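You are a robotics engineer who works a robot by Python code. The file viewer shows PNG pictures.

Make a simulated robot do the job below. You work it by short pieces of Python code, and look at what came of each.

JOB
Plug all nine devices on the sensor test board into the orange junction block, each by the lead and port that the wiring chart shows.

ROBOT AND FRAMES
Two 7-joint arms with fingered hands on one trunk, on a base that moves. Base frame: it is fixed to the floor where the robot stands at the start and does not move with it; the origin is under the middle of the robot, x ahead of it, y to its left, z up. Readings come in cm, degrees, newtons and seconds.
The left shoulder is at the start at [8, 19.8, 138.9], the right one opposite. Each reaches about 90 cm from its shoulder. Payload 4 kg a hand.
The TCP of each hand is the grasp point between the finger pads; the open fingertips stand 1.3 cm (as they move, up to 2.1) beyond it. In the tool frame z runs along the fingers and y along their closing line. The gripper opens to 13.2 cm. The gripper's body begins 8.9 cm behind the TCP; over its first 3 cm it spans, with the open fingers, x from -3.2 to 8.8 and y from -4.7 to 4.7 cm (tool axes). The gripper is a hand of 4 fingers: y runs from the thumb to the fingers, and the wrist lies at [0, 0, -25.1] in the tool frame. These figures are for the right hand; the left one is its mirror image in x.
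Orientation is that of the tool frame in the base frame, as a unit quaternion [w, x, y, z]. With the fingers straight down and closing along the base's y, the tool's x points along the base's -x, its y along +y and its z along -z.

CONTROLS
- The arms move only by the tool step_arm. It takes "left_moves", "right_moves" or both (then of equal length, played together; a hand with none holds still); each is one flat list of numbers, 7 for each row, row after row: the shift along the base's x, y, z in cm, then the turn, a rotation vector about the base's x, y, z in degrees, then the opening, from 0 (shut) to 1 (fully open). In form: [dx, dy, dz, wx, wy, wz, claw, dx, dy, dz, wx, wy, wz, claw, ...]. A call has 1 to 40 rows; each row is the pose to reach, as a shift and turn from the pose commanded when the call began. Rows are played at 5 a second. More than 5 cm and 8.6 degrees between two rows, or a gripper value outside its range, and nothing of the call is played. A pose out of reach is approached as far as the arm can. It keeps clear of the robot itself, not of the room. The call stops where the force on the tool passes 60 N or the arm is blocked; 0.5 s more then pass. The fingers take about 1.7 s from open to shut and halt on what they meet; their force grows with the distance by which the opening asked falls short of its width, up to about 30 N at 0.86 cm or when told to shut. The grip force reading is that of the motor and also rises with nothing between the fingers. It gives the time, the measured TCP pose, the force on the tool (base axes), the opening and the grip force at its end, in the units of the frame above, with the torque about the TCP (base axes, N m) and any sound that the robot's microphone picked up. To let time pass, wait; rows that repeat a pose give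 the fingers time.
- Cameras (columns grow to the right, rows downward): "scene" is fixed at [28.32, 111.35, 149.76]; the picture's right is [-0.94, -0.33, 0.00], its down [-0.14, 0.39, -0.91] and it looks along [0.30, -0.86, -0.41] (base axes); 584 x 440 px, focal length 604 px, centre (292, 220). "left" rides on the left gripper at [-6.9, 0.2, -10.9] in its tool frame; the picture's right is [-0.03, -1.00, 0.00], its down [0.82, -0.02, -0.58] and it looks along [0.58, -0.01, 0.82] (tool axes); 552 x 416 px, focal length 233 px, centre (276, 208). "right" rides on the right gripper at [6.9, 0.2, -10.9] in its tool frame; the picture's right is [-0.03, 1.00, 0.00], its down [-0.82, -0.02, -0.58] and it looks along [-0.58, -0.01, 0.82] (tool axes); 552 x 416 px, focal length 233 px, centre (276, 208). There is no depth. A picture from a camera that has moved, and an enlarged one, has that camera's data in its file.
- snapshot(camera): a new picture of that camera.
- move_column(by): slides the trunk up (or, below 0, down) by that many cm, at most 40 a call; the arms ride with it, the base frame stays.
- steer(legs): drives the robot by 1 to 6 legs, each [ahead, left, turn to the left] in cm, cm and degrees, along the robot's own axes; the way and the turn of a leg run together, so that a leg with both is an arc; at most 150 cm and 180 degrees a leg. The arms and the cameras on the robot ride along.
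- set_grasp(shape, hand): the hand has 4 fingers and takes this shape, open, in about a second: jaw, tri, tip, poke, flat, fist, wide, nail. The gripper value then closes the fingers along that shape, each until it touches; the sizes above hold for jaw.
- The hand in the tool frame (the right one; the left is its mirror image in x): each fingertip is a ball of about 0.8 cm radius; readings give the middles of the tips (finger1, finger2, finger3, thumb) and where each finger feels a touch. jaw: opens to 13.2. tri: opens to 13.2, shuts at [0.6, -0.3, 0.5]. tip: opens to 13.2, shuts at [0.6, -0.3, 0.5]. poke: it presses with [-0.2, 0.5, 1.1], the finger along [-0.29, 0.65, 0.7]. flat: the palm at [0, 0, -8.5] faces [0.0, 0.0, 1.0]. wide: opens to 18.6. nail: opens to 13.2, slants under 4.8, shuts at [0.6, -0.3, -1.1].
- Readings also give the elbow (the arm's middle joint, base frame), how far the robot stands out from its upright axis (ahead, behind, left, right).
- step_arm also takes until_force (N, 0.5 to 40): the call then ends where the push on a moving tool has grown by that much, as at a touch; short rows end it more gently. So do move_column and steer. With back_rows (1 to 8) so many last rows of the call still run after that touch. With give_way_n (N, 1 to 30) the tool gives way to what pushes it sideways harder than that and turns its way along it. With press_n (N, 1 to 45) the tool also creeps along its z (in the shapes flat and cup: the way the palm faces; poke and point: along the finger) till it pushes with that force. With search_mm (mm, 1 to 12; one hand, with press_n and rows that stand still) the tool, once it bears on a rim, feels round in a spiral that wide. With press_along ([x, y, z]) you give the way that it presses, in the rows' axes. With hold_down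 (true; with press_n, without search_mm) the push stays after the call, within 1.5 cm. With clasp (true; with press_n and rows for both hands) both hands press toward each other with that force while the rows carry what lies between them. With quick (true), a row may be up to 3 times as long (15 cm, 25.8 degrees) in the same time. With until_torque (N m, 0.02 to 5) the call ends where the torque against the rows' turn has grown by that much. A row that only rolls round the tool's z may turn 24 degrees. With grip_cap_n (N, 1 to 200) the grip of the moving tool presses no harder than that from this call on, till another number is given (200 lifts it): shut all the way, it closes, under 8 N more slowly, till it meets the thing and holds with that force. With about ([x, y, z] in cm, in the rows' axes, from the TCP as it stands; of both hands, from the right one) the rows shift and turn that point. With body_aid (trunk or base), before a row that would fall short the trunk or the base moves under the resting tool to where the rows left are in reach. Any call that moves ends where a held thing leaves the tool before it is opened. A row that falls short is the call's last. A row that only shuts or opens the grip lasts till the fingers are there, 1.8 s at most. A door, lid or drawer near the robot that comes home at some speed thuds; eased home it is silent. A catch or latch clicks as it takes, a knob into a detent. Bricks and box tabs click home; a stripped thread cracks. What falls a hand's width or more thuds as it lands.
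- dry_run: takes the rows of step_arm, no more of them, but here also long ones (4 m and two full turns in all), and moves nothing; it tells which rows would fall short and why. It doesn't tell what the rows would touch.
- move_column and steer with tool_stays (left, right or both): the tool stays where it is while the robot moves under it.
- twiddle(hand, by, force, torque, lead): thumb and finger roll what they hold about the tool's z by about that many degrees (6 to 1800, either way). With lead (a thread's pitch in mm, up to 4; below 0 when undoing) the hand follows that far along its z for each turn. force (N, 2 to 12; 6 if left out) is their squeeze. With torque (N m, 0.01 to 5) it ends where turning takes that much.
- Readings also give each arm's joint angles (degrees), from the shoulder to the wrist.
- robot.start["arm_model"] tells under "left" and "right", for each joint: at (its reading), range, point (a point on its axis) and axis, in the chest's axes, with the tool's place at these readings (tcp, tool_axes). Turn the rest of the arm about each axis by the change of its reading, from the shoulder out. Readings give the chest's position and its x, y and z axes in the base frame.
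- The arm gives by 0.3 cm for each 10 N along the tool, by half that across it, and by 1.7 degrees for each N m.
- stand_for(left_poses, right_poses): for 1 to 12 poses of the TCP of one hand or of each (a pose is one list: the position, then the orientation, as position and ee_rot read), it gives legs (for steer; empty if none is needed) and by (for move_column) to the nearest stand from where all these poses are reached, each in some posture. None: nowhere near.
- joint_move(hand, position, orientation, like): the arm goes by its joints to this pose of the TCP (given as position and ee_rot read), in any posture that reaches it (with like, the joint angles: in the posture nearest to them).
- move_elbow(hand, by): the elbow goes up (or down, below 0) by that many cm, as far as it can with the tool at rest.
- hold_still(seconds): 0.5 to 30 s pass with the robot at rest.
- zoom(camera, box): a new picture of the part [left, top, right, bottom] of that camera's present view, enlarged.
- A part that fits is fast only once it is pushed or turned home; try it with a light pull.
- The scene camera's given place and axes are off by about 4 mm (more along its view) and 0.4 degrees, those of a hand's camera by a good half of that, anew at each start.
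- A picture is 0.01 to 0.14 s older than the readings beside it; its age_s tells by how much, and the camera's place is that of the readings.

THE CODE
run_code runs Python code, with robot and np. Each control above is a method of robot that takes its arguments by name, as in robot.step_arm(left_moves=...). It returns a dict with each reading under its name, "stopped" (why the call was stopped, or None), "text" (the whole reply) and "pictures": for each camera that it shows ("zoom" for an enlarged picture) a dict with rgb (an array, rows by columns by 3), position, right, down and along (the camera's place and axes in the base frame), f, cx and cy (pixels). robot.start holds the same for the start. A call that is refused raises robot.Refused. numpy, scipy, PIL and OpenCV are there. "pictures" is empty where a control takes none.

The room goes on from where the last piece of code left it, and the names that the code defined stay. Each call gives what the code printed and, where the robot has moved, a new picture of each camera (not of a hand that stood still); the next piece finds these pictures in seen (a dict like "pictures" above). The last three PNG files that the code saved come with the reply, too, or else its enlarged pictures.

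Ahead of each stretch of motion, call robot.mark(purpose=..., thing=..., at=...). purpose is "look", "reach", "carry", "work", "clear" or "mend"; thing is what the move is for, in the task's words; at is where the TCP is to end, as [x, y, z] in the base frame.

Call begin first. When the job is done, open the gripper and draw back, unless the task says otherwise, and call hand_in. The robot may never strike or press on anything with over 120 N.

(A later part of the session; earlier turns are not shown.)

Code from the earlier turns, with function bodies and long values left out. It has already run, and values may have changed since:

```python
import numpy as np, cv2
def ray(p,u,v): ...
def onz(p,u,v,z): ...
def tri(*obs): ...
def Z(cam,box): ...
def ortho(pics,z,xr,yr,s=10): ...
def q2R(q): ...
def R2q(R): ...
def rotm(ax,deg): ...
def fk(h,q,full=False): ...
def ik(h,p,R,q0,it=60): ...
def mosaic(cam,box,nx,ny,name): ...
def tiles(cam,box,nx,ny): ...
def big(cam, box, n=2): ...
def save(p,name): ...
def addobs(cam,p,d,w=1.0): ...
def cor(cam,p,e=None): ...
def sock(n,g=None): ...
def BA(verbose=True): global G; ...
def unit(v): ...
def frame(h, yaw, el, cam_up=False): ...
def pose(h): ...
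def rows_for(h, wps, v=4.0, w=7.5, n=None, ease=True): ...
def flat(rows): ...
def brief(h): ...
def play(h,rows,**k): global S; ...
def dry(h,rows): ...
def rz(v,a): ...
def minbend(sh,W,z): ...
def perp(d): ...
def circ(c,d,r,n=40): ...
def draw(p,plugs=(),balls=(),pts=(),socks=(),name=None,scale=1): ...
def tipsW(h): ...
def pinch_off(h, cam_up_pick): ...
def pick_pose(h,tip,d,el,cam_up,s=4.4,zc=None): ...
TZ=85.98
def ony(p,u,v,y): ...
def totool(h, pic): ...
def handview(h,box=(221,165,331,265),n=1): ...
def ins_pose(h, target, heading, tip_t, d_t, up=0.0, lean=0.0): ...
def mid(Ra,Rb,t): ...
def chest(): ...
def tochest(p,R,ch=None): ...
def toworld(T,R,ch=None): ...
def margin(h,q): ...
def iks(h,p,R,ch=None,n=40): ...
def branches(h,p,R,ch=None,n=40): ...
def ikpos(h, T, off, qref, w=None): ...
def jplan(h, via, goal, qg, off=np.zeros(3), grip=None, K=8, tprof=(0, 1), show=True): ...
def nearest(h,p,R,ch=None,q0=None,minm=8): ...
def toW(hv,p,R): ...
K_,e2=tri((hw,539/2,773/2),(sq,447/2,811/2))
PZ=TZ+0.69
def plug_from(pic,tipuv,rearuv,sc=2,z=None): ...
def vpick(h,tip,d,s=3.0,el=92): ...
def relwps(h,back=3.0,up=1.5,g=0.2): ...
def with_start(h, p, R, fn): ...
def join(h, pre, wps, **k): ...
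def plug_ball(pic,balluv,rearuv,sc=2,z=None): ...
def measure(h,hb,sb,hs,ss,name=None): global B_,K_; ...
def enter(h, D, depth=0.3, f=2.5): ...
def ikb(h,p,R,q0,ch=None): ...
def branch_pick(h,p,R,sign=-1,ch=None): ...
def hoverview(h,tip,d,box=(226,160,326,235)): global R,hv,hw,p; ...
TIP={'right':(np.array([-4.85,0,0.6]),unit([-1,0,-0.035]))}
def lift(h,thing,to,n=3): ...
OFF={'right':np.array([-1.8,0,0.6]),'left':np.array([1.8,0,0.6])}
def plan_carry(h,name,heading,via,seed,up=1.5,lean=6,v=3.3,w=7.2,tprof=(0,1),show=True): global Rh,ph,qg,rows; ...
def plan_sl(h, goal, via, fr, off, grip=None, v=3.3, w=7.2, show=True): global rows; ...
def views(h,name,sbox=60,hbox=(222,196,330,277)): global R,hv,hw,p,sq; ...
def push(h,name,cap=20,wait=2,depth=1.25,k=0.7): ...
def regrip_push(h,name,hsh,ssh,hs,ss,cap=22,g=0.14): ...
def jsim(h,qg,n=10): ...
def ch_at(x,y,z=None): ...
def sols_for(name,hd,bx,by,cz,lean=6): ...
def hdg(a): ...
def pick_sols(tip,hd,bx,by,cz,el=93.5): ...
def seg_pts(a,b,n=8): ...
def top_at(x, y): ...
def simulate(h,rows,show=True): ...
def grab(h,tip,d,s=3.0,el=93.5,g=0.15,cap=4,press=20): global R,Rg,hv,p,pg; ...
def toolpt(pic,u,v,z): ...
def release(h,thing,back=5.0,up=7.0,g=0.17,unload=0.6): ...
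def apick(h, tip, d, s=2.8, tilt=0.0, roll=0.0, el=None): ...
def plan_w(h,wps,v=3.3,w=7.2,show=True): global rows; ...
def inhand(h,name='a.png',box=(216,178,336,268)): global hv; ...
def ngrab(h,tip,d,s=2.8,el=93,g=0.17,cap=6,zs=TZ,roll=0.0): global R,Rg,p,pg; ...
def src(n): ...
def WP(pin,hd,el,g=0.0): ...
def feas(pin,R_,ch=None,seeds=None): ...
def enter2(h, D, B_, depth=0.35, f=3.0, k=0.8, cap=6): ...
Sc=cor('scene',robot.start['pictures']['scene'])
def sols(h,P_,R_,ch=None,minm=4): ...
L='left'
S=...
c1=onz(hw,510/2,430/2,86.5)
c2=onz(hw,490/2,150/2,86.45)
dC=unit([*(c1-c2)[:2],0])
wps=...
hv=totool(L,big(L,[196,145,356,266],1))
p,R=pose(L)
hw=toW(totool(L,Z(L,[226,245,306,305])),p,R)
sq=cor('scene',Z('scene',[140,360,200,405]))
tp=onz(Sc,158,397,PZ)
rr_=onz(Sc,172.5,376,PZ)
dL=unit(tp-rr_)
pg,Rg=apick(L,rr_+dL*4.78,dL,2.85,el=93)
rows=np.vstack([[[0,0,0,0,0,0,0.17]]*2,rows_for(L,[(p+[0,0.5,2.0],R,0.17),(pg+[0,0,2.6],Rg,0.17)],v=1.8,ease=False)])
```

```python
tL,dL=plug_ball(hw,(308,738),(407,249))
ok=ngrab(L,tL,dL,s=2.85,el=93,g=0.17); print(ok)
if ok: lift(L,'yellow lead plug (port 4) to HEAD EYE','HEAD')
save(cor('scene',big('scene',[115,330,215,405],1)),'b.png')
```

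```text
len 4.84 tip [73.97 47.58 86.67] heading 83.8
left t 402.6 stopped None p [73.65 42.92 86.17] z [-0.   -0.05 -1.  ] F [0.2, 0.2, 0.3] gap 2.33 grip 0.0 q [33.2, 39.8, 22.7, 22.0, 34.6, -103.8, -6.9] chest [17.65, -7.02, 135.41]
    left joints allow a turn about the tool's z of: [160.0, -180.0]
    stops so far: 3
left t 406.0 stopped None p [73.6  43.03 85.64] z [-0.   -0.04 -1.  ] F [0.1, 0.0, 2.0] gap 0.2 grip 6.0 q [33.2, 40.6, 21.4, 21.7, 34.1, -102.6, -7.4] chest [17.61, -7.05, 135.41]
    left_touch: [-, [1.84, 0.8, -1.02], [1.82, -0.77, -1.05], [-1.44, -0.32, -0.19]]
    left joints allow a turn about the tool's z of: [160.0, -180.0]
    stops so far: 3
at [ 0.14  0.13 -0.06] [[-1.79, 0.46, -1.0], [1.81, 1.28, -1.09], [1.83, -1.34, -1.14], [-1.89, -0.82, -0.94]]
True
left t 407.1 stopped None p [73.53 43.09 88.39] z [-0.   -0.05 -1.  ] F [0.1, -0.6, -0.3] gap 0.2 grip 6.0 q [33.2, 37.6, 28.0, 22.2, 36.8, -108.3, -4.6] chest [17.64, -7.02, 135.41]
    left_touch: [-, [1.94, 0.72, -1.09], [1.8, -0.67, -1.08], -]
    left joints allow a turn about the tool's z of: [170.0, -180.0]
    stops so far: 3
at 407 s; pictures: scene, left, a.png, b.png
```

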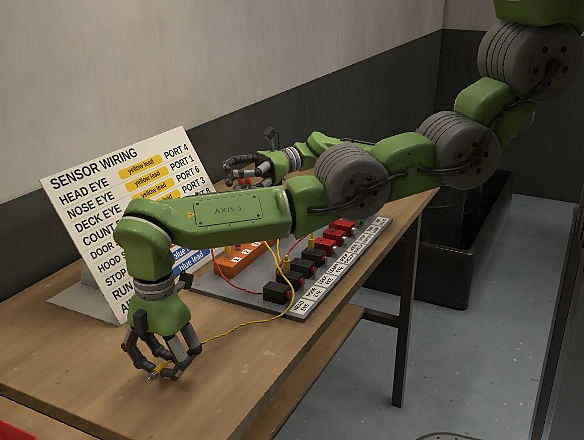

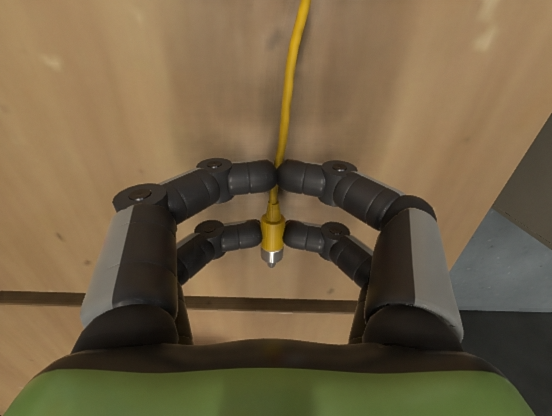

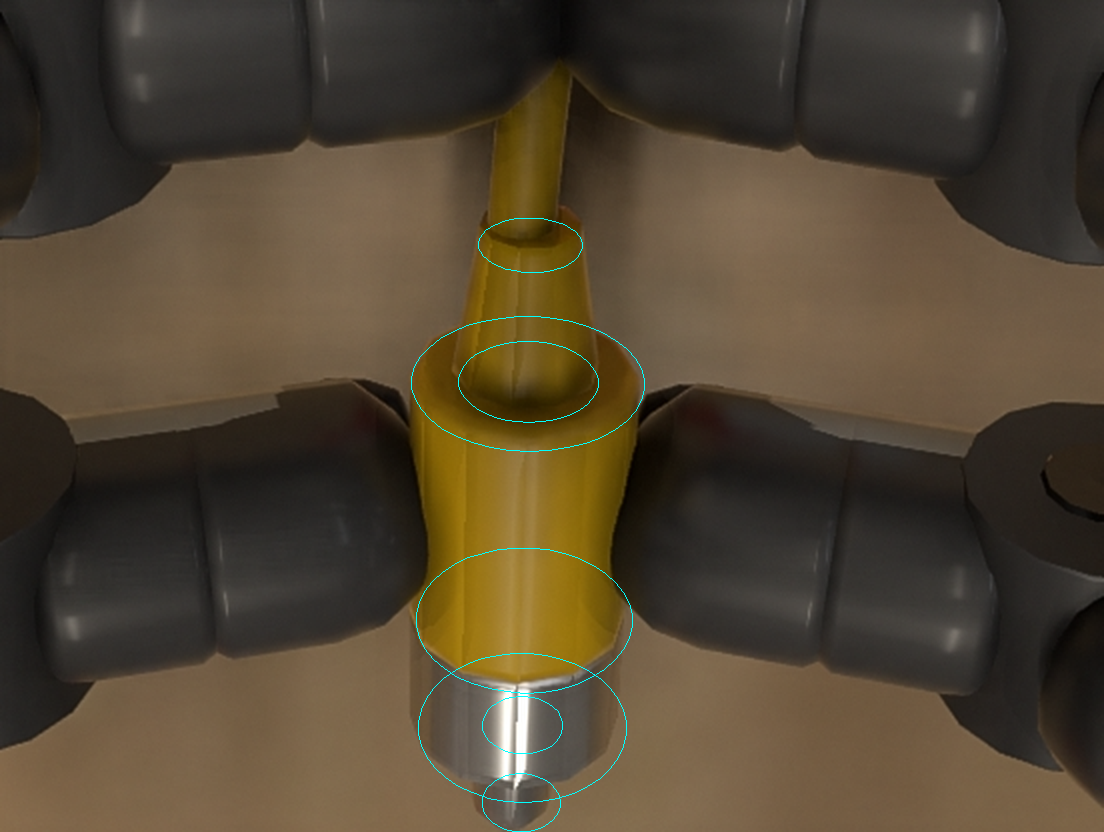

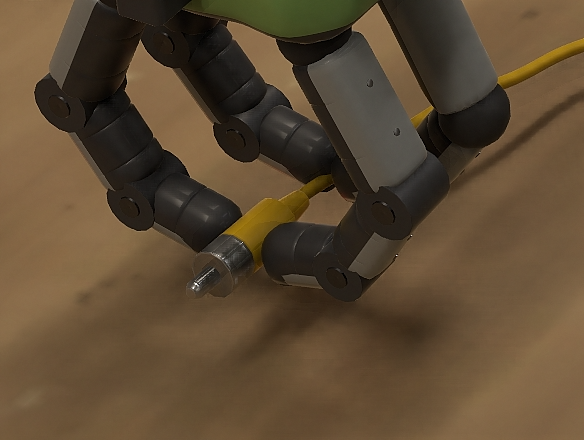

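```python
p,R=pose(L); hw=toW(hv,p,R); sq=cor('scene',big('scene',[115,330,215,405],1))
B_,e=tri((hw,513/2,793/2),(sq,196,288)); rear,e2=tri((hw,530/2,228/2),(sq,302,194)); d_=unit(B_-rear)
print(R.T@(B_-p),e,R.T@(rear-p),e2,R.T@d_,np.linalg.norm(B_-rear))
TIP[L]=(R.T@(B_+0.27*d_-p),unit(R.T@d_*0.5+0.5*np.array([1,0,-0.03])))
goal=ins_pose(L,sock('HEAD'),-42,*TIP[L],up=1.5,lean=6.5); print(goal[0],goal[1][:,2])
def WPh(h,pin,hd,el,g=0.0):
    R_=frame(h,hd,el,True); return (np.array(pin,float)-R_@OFF[h],R_,g)
wps=[WPh(L,[72,40,97],-88,76),WPh(L,[68.5,28,106],-62,38),WPh(L,[66,17.5,103],-44,9),(goal[0],goal[1],0.0)]
print(plan_w(L,wps,v=3.2,w=7.2))
```

```text
[ 4.13 -0.01 -1.31] [0.08, 0.08] [-0.36 -0.08 -1.08] [0.1, 0.1] [ 1.    0.02 -0.05] 4.496814889463594
[67.02 14.09 96.01] [ 0.74 -0.67 -0.07]
3 [72.5 39.5 94.4] wrist [ 72.  44. 119.] elb [ 47.  27. 120.] [  34   31   46   18   52 -124   10] 
6 [ 71.2  34.3 100.9] wrist [ 68.  45. 123.] elb [ 44.  27. 123.] [  37   22   68    7   75 -134   28] 
9 [ 70.   28.9 106. ] wrist [ 63.  45. 124.] elb [ 40.  25. 123.] [  40    7   87    4   95 -137   43] 
12 [ 68.5  22.9 106.5] wrist [ 56.  41. 119.] elb [ 34.  20. 118.] [  43  -21   93   26  107 -126   47] 
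14 [ 67.3  18.6 105.6] wrist [ 51.  37. 113.] elb [ 29.  16. 115.] [  43  -40   93   40  110 -112   38]  FOLD
15 [ 67.   17.  104.9] wrist [ 50.  34. 110.] elb [ 27.  14. 114.] [  42  -47   91   44  112 -105   31]  FOLD
16 [ 67.   15.8 103.6] wrist [ 49.  33. 107.] elb [ 26.  13. 114.] [  41  -48   88   45  114 -100   26]  FOLD
17 [ 67.   14.9 100.6] wrist [ 49.  32. 103.] elb [ 26.  13. 112.] [ 39 -46  83  43 115 -97  20]  FOLD
18 [67.  14.3 97.6] wrist [ 48.  31. 100.] elb [ 26.  13. 111.] [ 38 -43  78  40 117 -96  14]  FOLD
19 [67.  14.1 96. ] wrist [48. 31. 98.] elb [ 26.  14. 111.] [ 38 -41  75  38 118 -95  11]  FOLD
19 rows every row is in reach
False
at 407 s; pictures: scene, 841_zoom.png
```

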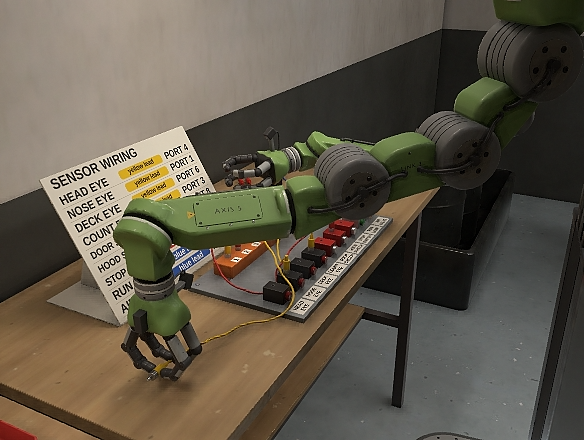

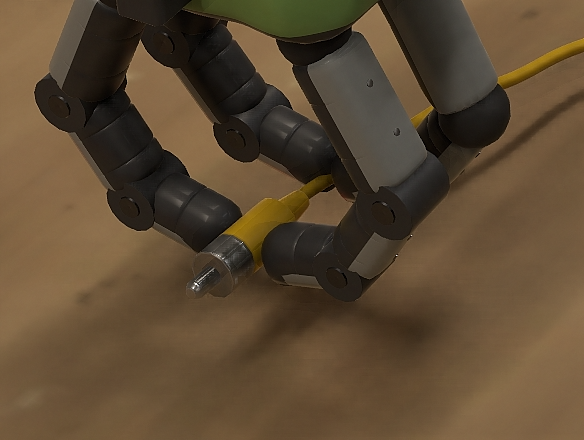

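```python
goal=ins_pose(L,sock('HEAD'),-60,*TIP[L],up=1.5,lean=6.5); print(goal[0],goal[1][:,2])
wps=[WPh(L,[72.5,40,95.5],-90,76),WPh(L,[70,29,102.5],-74,42),WPh(L,[67,18,101],-62,11),(goal[0],goal[1],0.0)]
print(plan_w(L,wps,v=3.2,w=7.2))
```

```text
[66.62 13.76 96.01] [ 0.5  -0.86 -0.07]
3 [72.7 39.  93.8] wrist [ 73.  44. 118.] elb [ 47.  27. 121.] [  34   32   44   17   53 -123    9] 
6 [71.7 33.1 99.8] wrist [ 70.  45. 122.] elb [ 45.  27. 124.] [  36   26   63    4   77 -134   25] 
9 [ 70.5  27.  103.1] wrist [ 65.  45. 120.] elb [ 41.  26. 122.] [  39   13   76    4  100 -139   40] 
12 [ 68.7  20.2 102.9] wrist [ 59.  41. 113.] elb [ 36.  22. 119.] [  40  -10   87    8  112 -129   35] 
15 [ 67.1  15.1 100.3] wrist [ 55.  37. 104.] elb [ 33.  19. 116.] [  39  -24   87   11  121 -120   24] 
17 [66.6 13.8 96. ] wrist [54. 35. 98.] elb [ 33.  19. 114.] [  38  -21   78    9  123 -118   16] 
17 rows every row is in reach
True
at 407 s; pictures: scene
```

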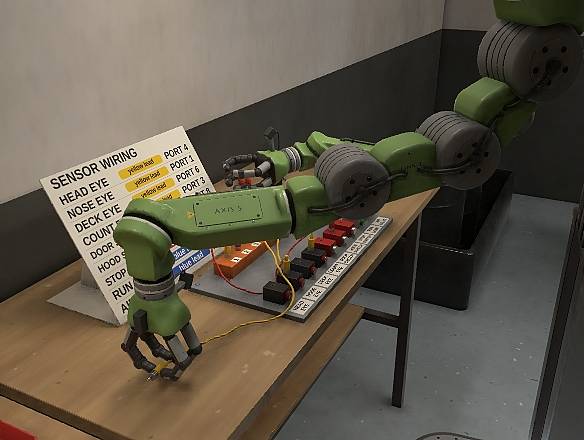

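```python
play(L,rows)
views(L,'HEAD',hbox=(218,205,334,292))
```

```text
left t 410.9 stopped None p [66.58 13.53 95.9 ] z [ 0.5  -0.86 -0.07] F [0.1, -0.3, 0.4] gap 0.2 grip 5.7 q [38.4, -21.5, 69.1, 23.7, 123.6, -118.8, 21.2] chest [17.59, -7.18, 135.55]
    left_touch: [-, [1.94, 0.72, -1.06], [1.72, -0.67, -1.13], -]
    left joints allow a turn about the tool's z of: [210.0, -160.0]
    stops so far: 3
at 411 s; pictures: scene, left, a.png, b.png
```

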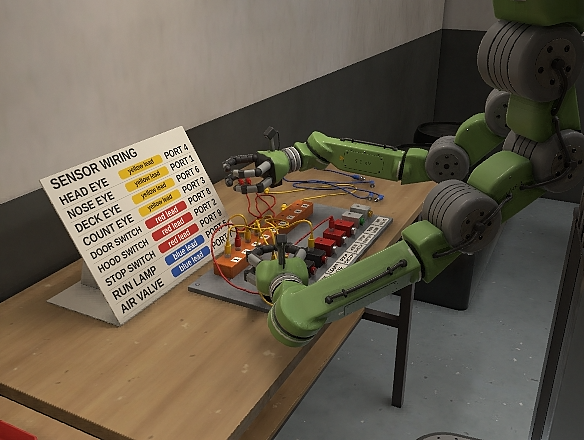

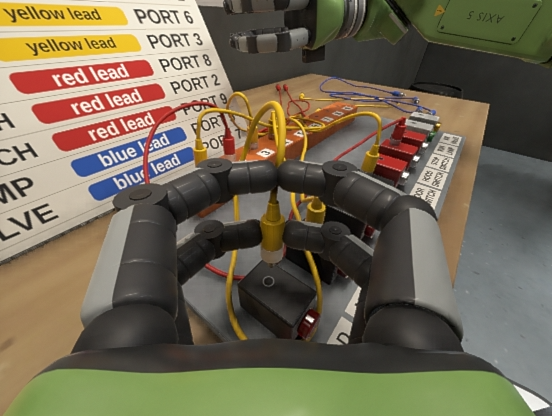

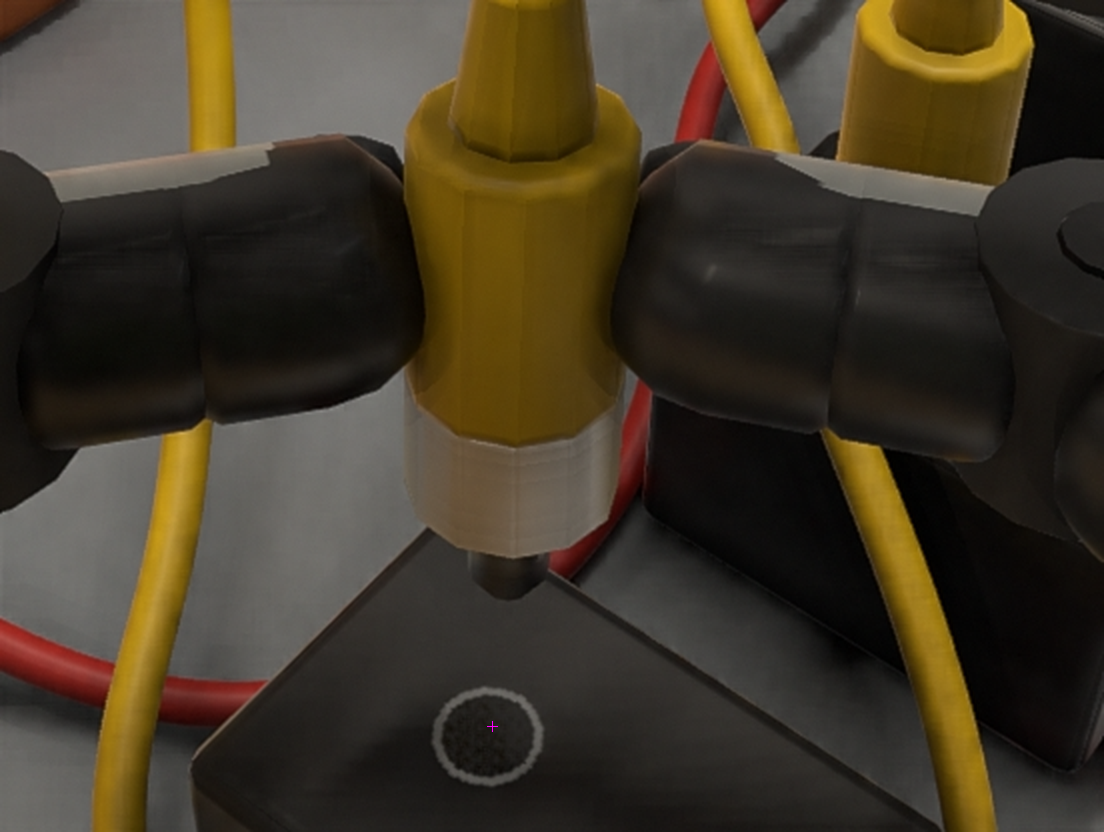

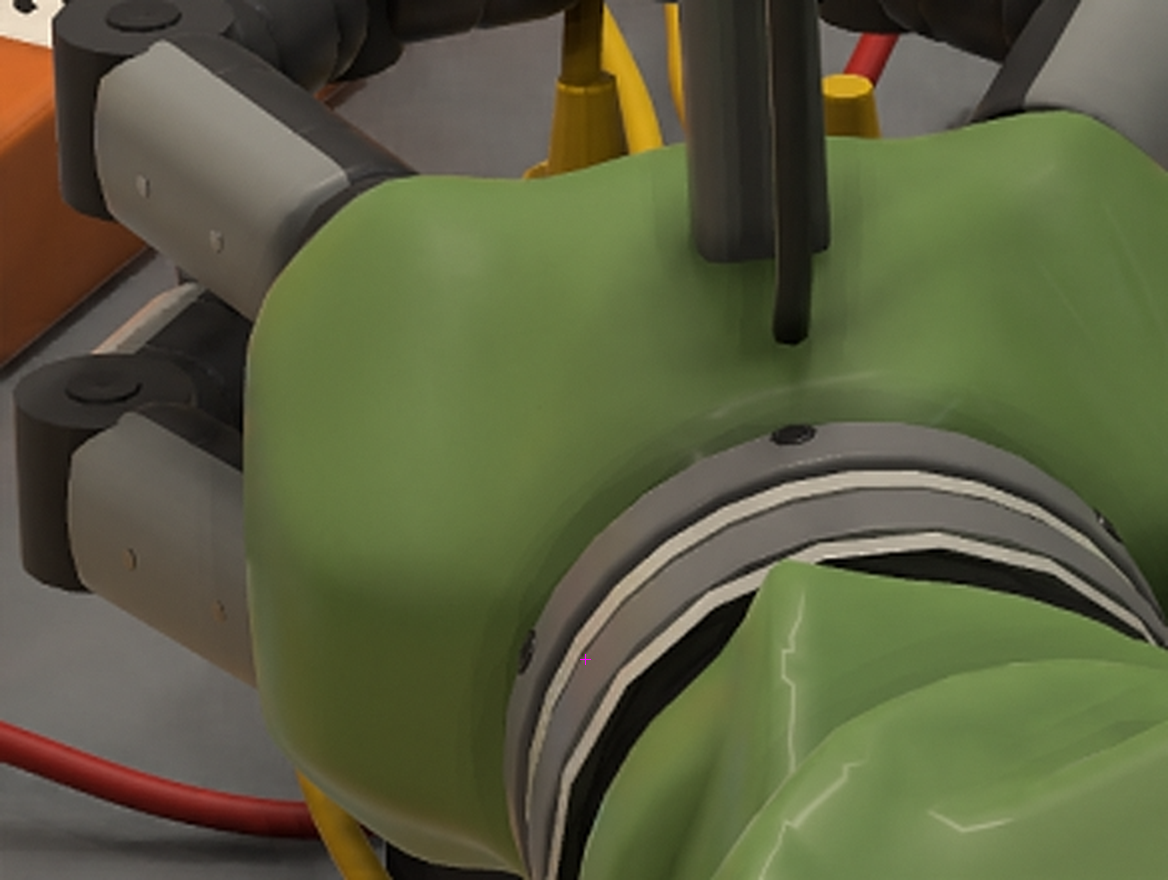

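```python
def measure1(h,hb,hs,xt):
    global B_,K_
    o,dv=ray(hv,hb[0]/2,hb[1]/2); bt=o+dv*(xt-o[0])/dv[0]; B_=p+R@bt; K_=onz(hw,hs[0]/2,hs[1]/2,90.22)
    print('ball tool',bt,'ball',B_,'socket',K_,'diff',K_-B_); return K_-B_
D=measure1(L,(508,558),(488,736),4.13); print(sock('HEAD'))
```

```text
ball tool [ 4.13  0.08 -1.32] ball [65.8  14.95 91.88] socket [65.76 15.23 90.22] diff [-0.04  0.28 -1.66]
[65.77 15.16 90.22]
at 411 s; pictures: none, as the robot has not moved
```

```python
robot.mark(purpose='work',thing='push the yellow plug into HEAD EYE',at=list(map(float,pose(L)[0]+D+[0,0,-0.8])))
enter(L,D,depth=0.35)
if not S['stopped']:
    print(push(L,'HEAD',depth=1.5))
views(L,'HEAD',hbox=(218,205,334,292))
```

```text
left t 413.1 stopped stopped in row 6 (left hand): the force on the tool changed by as much as was asked; the commanded pose now lies on the row's line, as far along as the tool got p [66.64 13.76 94.37] z [ 0.5  -0.86 -0.08] F [-0.3, -0.1, -1.1] gap 0.2 grip 6.2 q [38.8, -18.7, 65.6, 22.2, 123.1, -119.0, 19.1] chest [17.61, -7.18, 135.54]
    left_touch: [-, [1.95, 0.71, -1.04], [1.75, -0.65, -1.13], -]
    left joints allow a turn about the tool's z of: [200.0, -160.0]
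    stops so far: 3
    stopped in row 6 (left hand): the force on the tool changed by as much as was asked; the commanded pose now lies on the row's line, as far along as the tool got
at 413 s; pictures: scene, left, a.png, b.png
```

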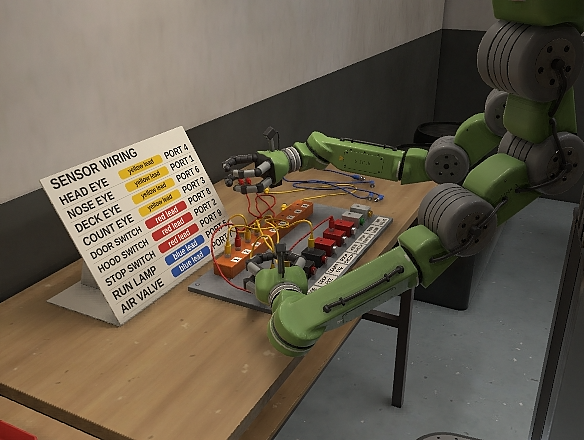

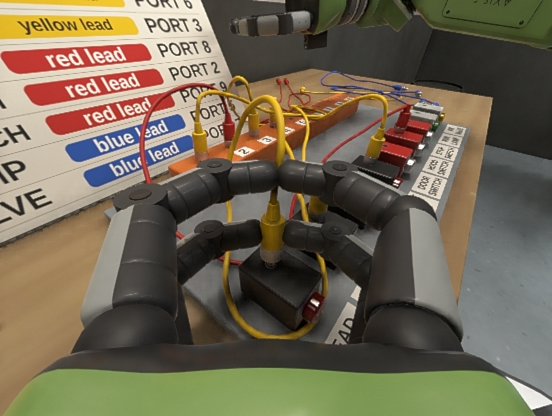

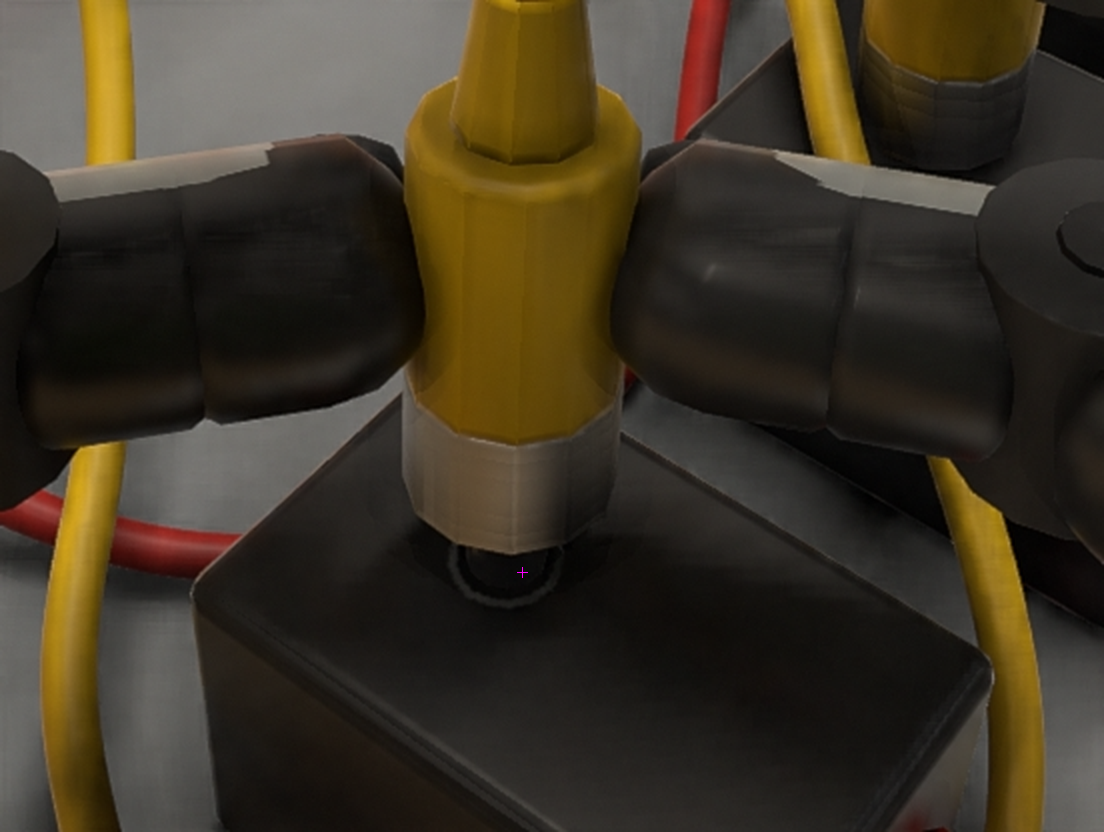

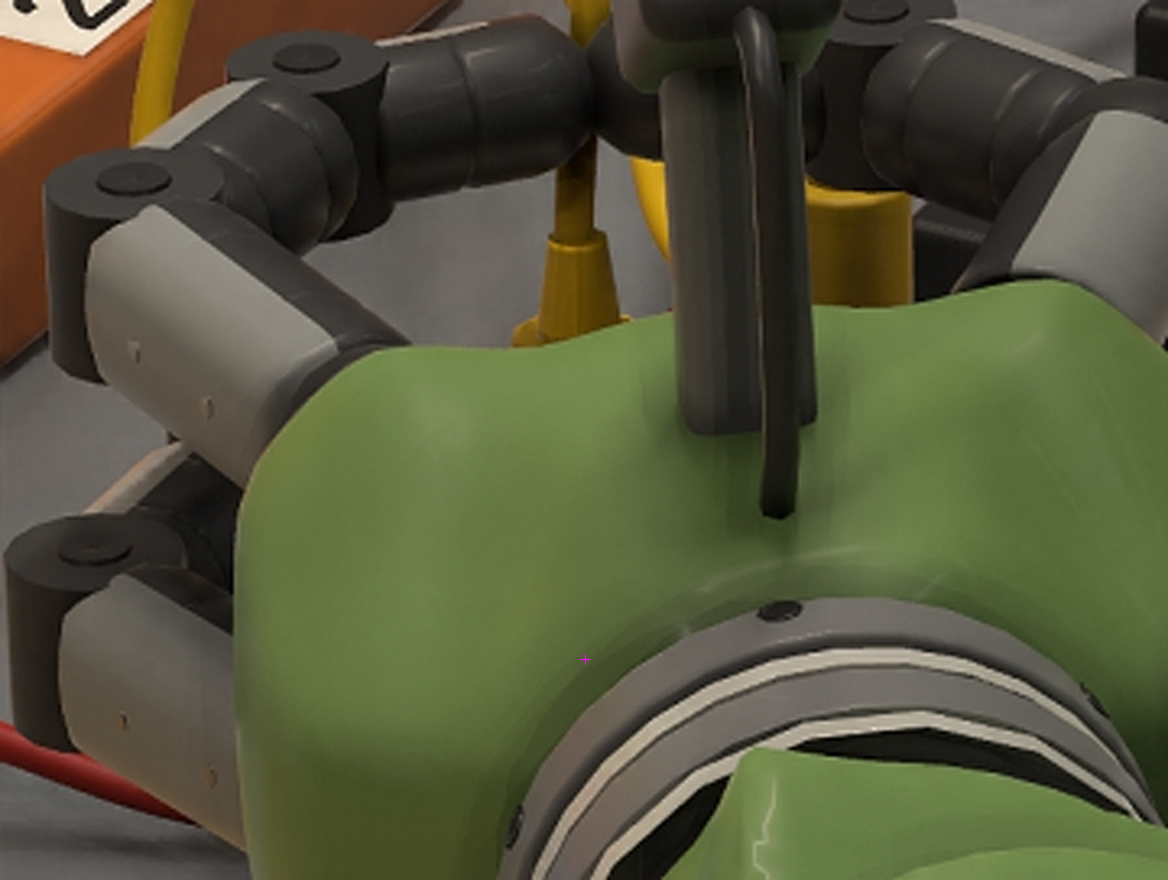

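```python
print(push(L,'HEAD',depth=1.65))
views(L,'HEAD',hbox=(218,205,334,292))
```

```text
centre by [-0.2   0.29  0.  ]
left t 415.7 stopped stopped in row 9 (left hand): the force on the tool changed by as much as was asked; the commanded pose now lies on the row's line, as far along as the tool got p [66.47 14.16 93.66] z [ 0.5  -0.86 -0.07] F [-0.1, -2.3, 2.8] gap 0.07 grip 20.4 q [39.2, -16.8, 63.3, 21.3, 123.2, -119.3, 17.9] chest [17.65, -7.07, 135.39]
    left_touch: [-, [1.78, 0.64, -1.16], [1.84, -0.67, -1.14], -]
    left joints allow a turn about the tool's z of: [200.0, -160.0]
    heard: snap
    stops so far: 3
    stopped in row 9 (left hand): the force on the tool changed by as much as was asked; the commanded pose now lies on the row's line, as far along as the tool got
moved [-0.17  0.4  -0.71] [[-1.77, 0.49, -1.12], [1.87, 1.21, -1.25], [1.82, -1.26, -1.25], [-1.91, -0.84, -1.04]]
True
at 416 s; pictures: scene, left, a.png, b.png
```

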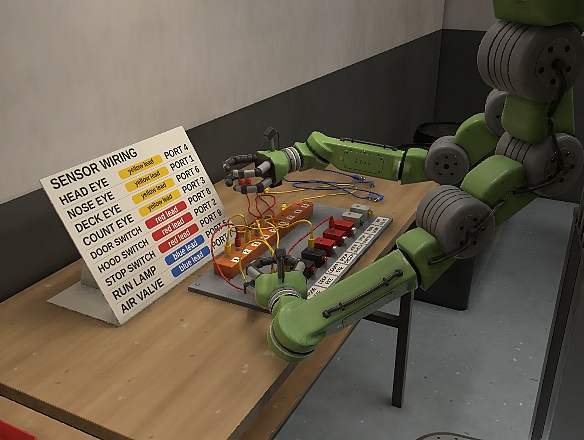

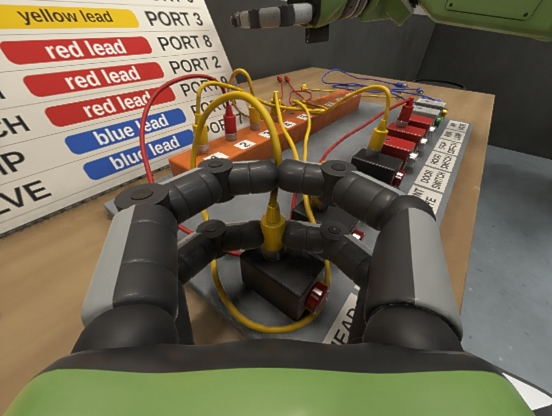

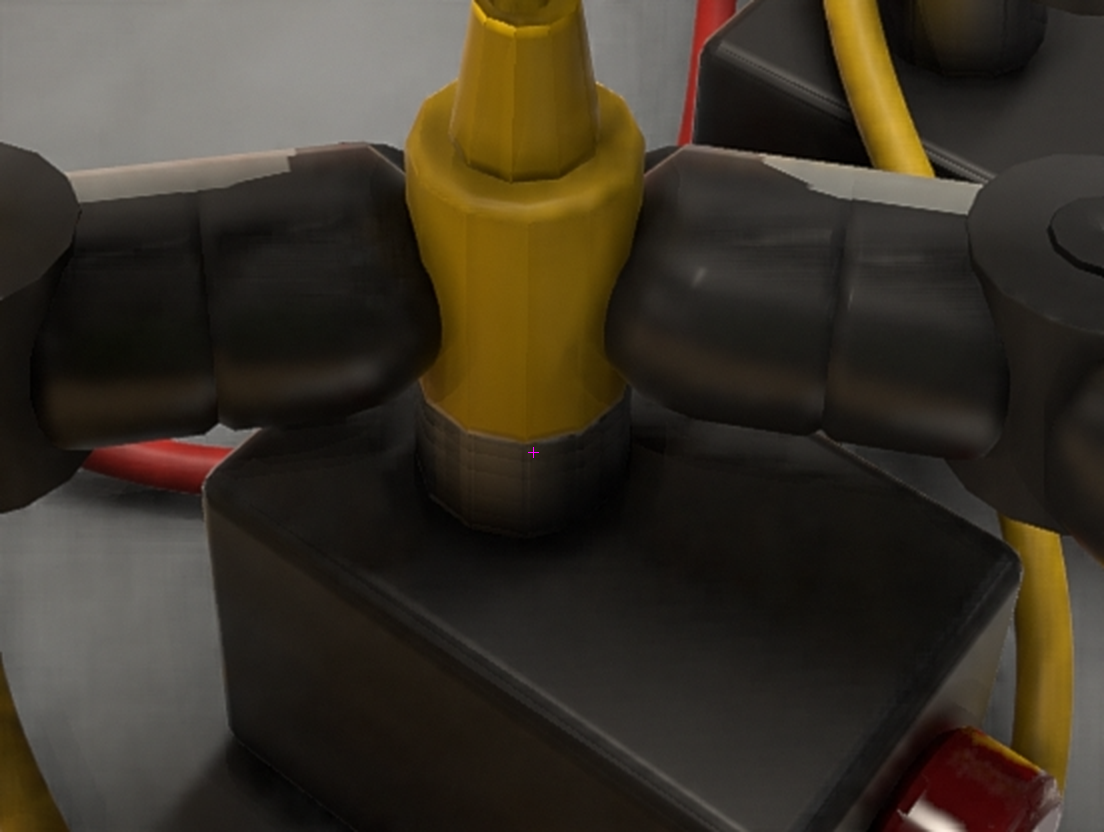

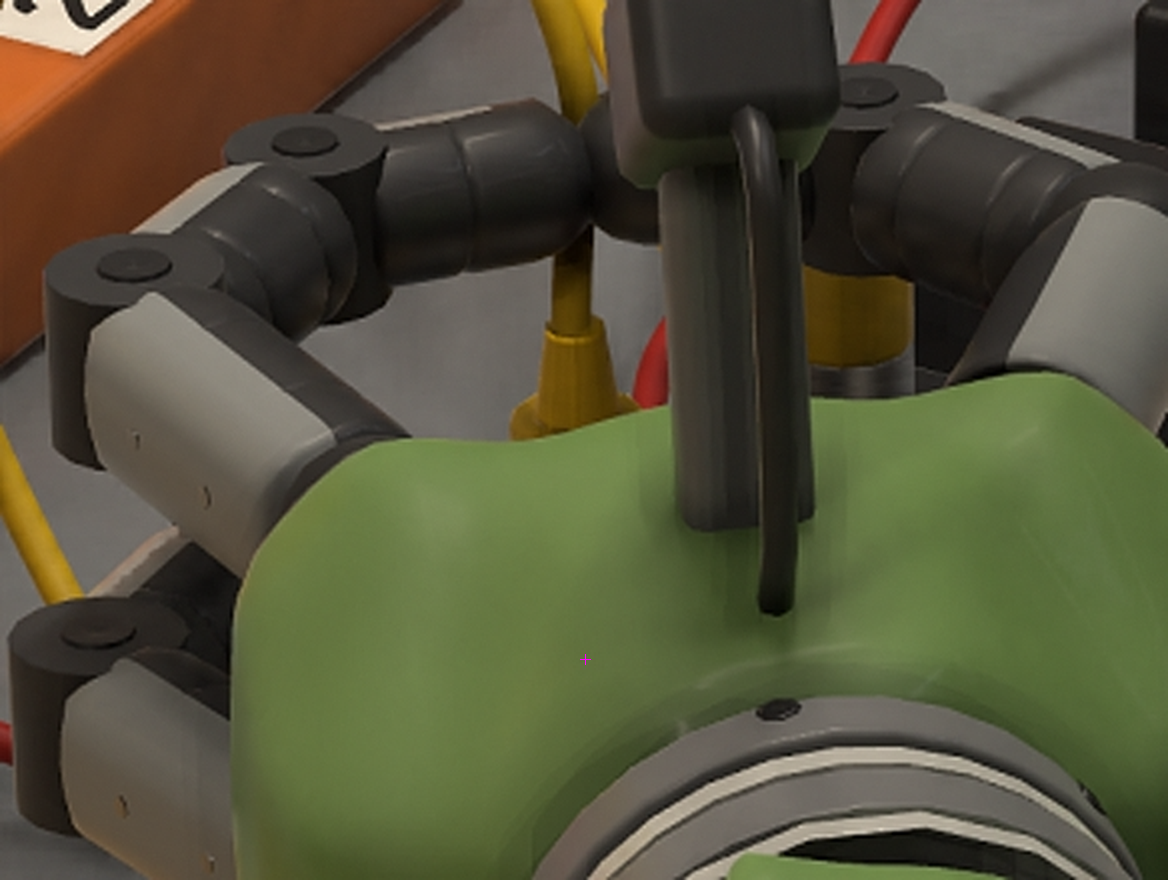

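```python
p,R=pose(L); f_=unit([R[0,2],R[1,2],0]); c_,C=chest()
Pk=np.array([c_[0]+12,c_[1]+76,103.0]); Rk=frame(L,68,2,True)
robot.mark(purpose='clear',thing='yellow plug in HEAD EYE',at=list(map(float,Pk)))
wps=[(p-f_*2.0+[0,0,2.2],R,0.17),(p-f_*6+[0,0,6.5],R,0.17),(np.array([66,30,105.0]),frame(L,-35,4,True),0.17),(np.array([62,48,105.0]),frame(L,5,3,True),0.17),(np.array([48,63,104.0]),frame(L,40,2,True),0.17),(Pk,Rk,0.17)]
r2=rows_for(L,wps,v=4.0,w=7.8); r2[:,6]=0.17; r2[:,2]+=0.3*np.linspace(1,0,len(r2))
rows=np.vstack([[[0,0,0.3,0,0,0,0.17]]*2,r2]); print(len(rows),simulate(L,rows)); print(robot.dry_run(left_moves=flat(rows))['text'].split('\n')[0])
```

```text
3 [66.2 14.7 94.6] wrist [54. 36. 96.] elb [ 33.  19. 111.] [  40  -18   66   22  124 -121   20] 
6 [ 63.6  20.8 101.5] wrist [ 50.  42. 103.] elb [ 31.  19. 113.] [  50  -26   80   24  131 -132   35] 
9 [ 66.   30.9 105.2] wrist [ 45.  45. 107.] elb [ 29.  19. 114.] [  58  -30   83   31  122 -111   30] 
12 [ 64.2  41.4 105.2] wrist [ 40.  46. 107.] elb [ 28.  18. 113.] [ 67 -33  83  35 115 -92  22] 
15 [ 60.3  51.3 105.1] wrist [ 36.  46. 106.] elb [ 27.  17. 113.] [ 73 -36  83  38 110 -72  15] 
18 [ 52.   60.3 104.4] wrist [ 31.  47. 105.] elb [ 26.  18. 112.] [ 81 -35  81  38 108 -58   9] 
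21 [ 42.2  65.8 103.7] wrist [ 26.  47. 105.] elb [ 25.  17. 112.] [ 89 -37  79  40 108 -46   3] 
24 [ 31.3  68.7 103.1] wrist [ 21.  46. 104.] elb [ 25.  16. 112.] [ 98 -37  78  41 108 -37  -2] 
25 [ 29.6  68.9 103. ] wrist [ 20.  46. 104.] elb [ 25.  16. 112.] [ 99 -37  78  42 108 -36  -2] 
25 True
every row is in reach
at 416 s; pictures: scene
```

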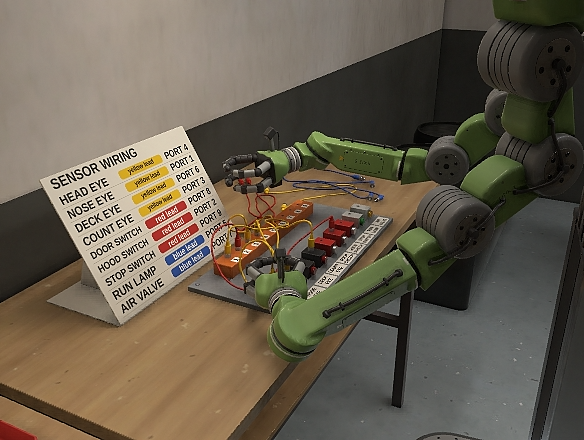

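```python
play(L,rows)
Sb=cor('scene',big('scene',[190,150,400,308],2)); save(Sb,'a.png')
B2=cor('scene',big('scene',[230,145,400,240],3))
ortho([B2],PZ-0.4,(45,105),(-72,-5),s=14).save('b.png')
```

```text
left t 421.2 stopped None p [ 29.49  68.85 102.75] z [ 0.38  0.92 -0.04] F [0.1, -0.6, -0.2] gap 2.29 grip 0.1 q [99.5, -35.6, 75.2, 42.3, 108.8, -37.4, -2.5] chest [17.5, -7.14, 135.95]
    left joints allow a turn about the tool's z of: [200.0, -190.0]
    stops so far: 3
at 421 s; pictures: scene, left, a.png, b.png
```

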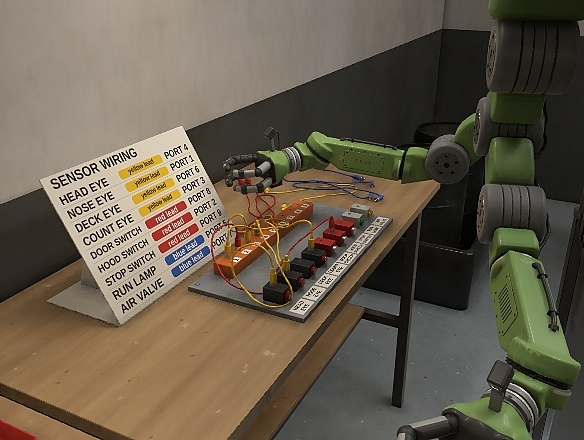

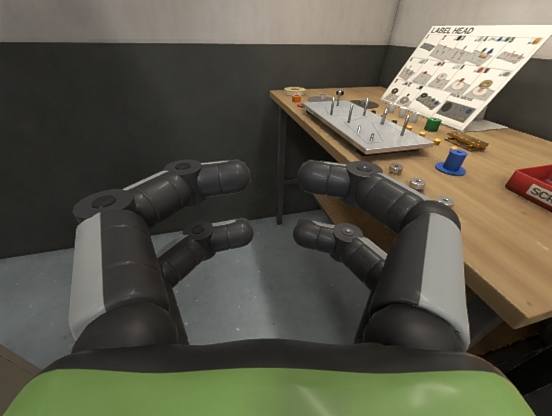

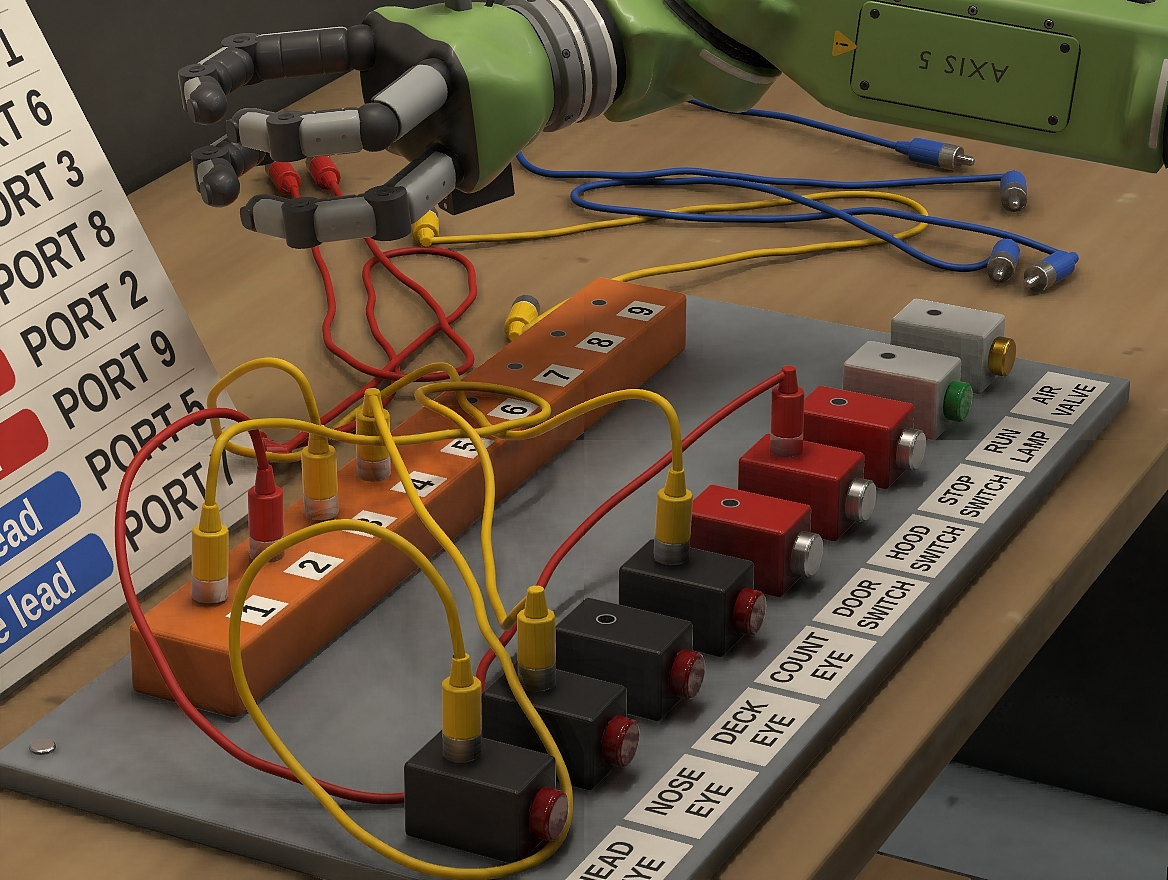

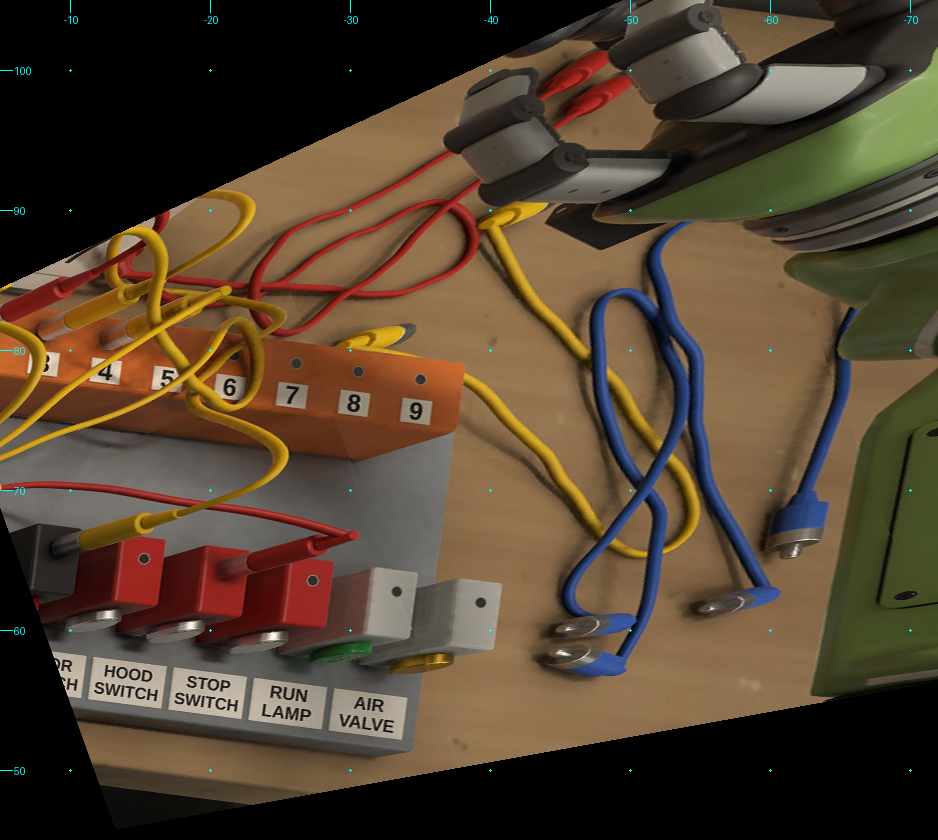

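```python
save(cor('scene',big('scene',[280,165,360,205],2)),'a.png')
save(cor('scene',big('scene',[325,165,395,215],2)),'b.png')
```

```text
at 421 s; pictures: a.png, b.png
```

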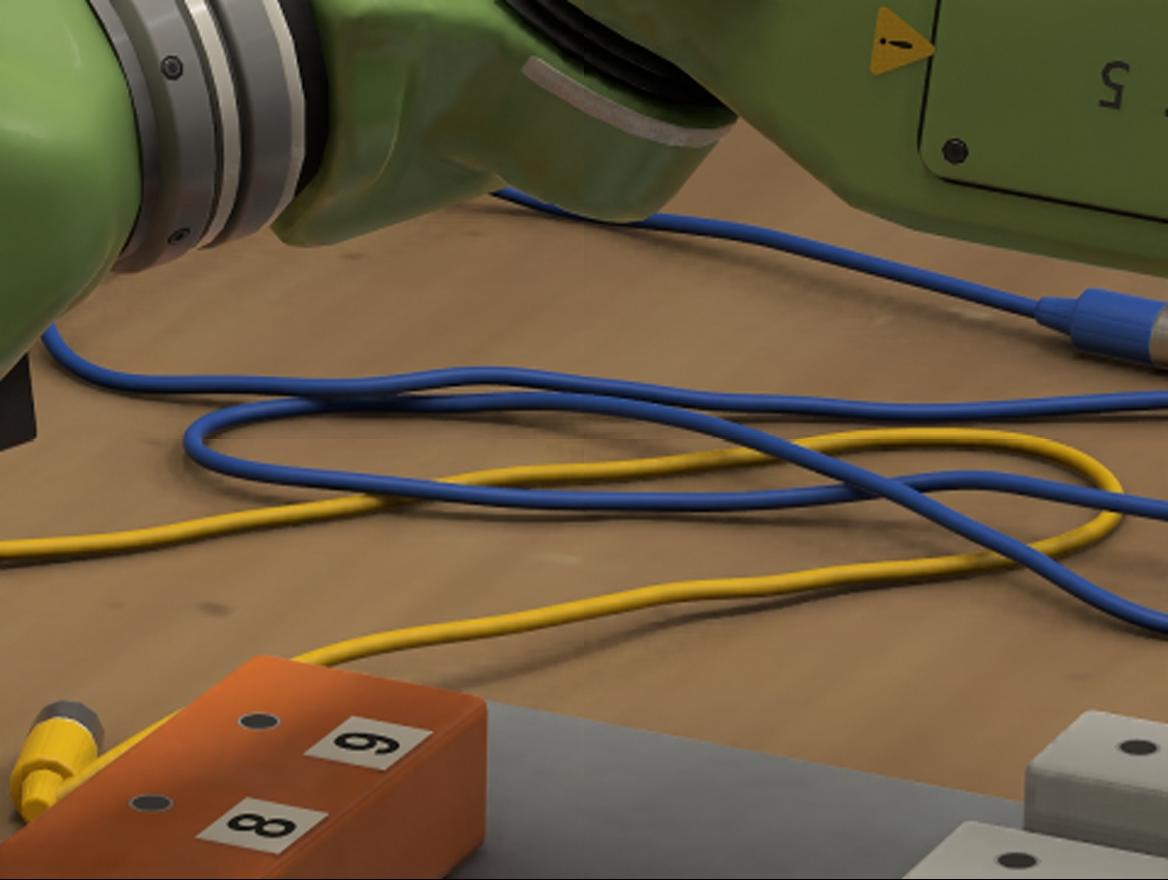

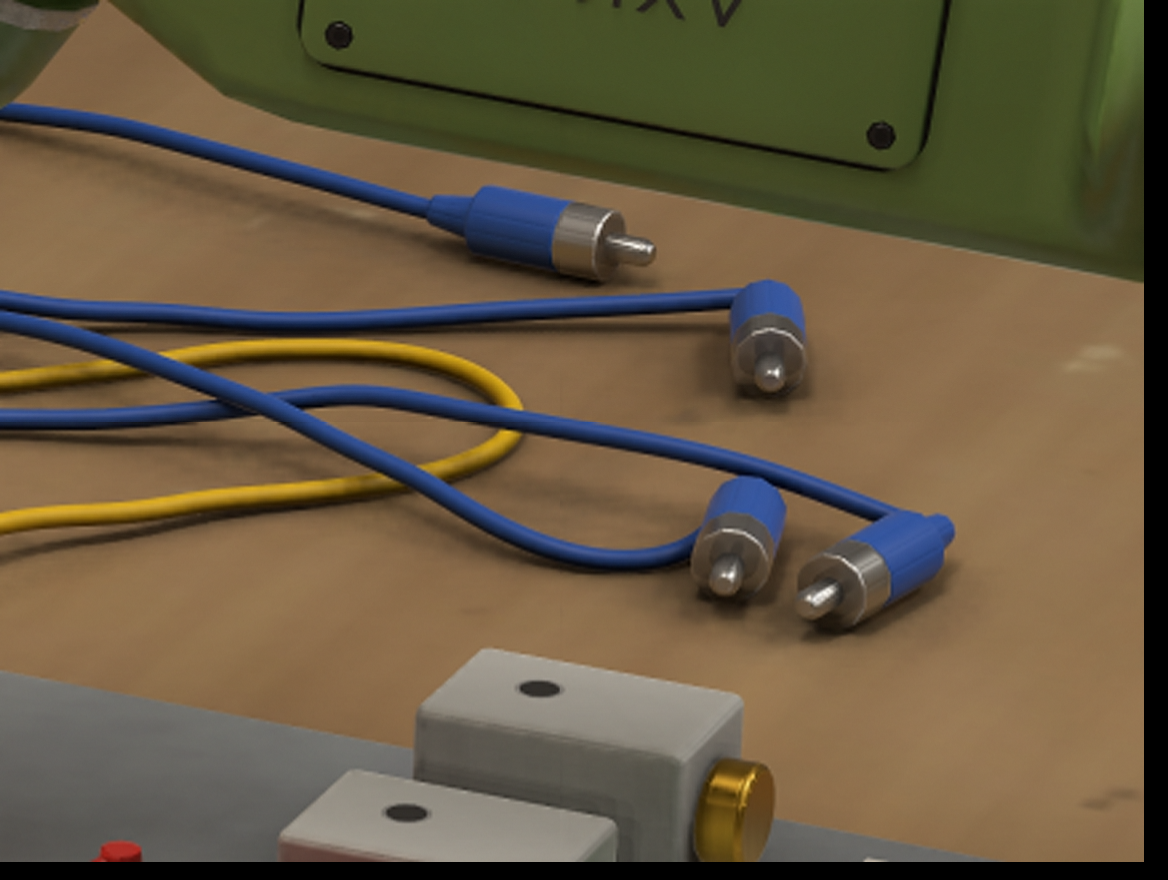

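```python
h='right'
Bq=cor('scene',Z('scene',[357,186,393,213])); draw(Bq,name='a.png',scale=2)
ch=ch_at(17.5,5)
for hd_ in (90,96,102):
    P_,R_=apick(h,np.array([60,-45,PZ]),hdg(hd_),2.85,el=93); print(hd_,[np.round(q).astype(int).tolist() for q in sols(h,P_,R_,ch)])
T0=(np.array([-4.6,0,-1.3]),unit([-1,0,-0.08]))
for nm,hd_ in ((5,52),('RUN',60),('RUN',70)):
    P_,R_=ins_pose(h,sock(nm),hd_,*T0,up=0,lean=9); print(nm,hd_,[np.round(q).astype(int).tolist() for q in sols(h,P_,R_,ch)])
```

```text
90 []
96 [[44, 6, 57, 26, 31, -105, 163]]
102 [[44, 6, 56, 27, 31, -105, 158]]
5 52 [[19, -7, 44, 38, 115, -84, 10], [19, 10, 0, 73, 112, -84, 19]]
RUN 60 [[52, -13, 66, 12, 129, -138, 25], [52, -9, 40, 46, 136, -142, 40], [52, 5, 5, 74, 140, -144, 49]]
RUN 70 [[49, -1, 56, 10, 136, -152, 34]]
at 421 s; pictures: a.png
```

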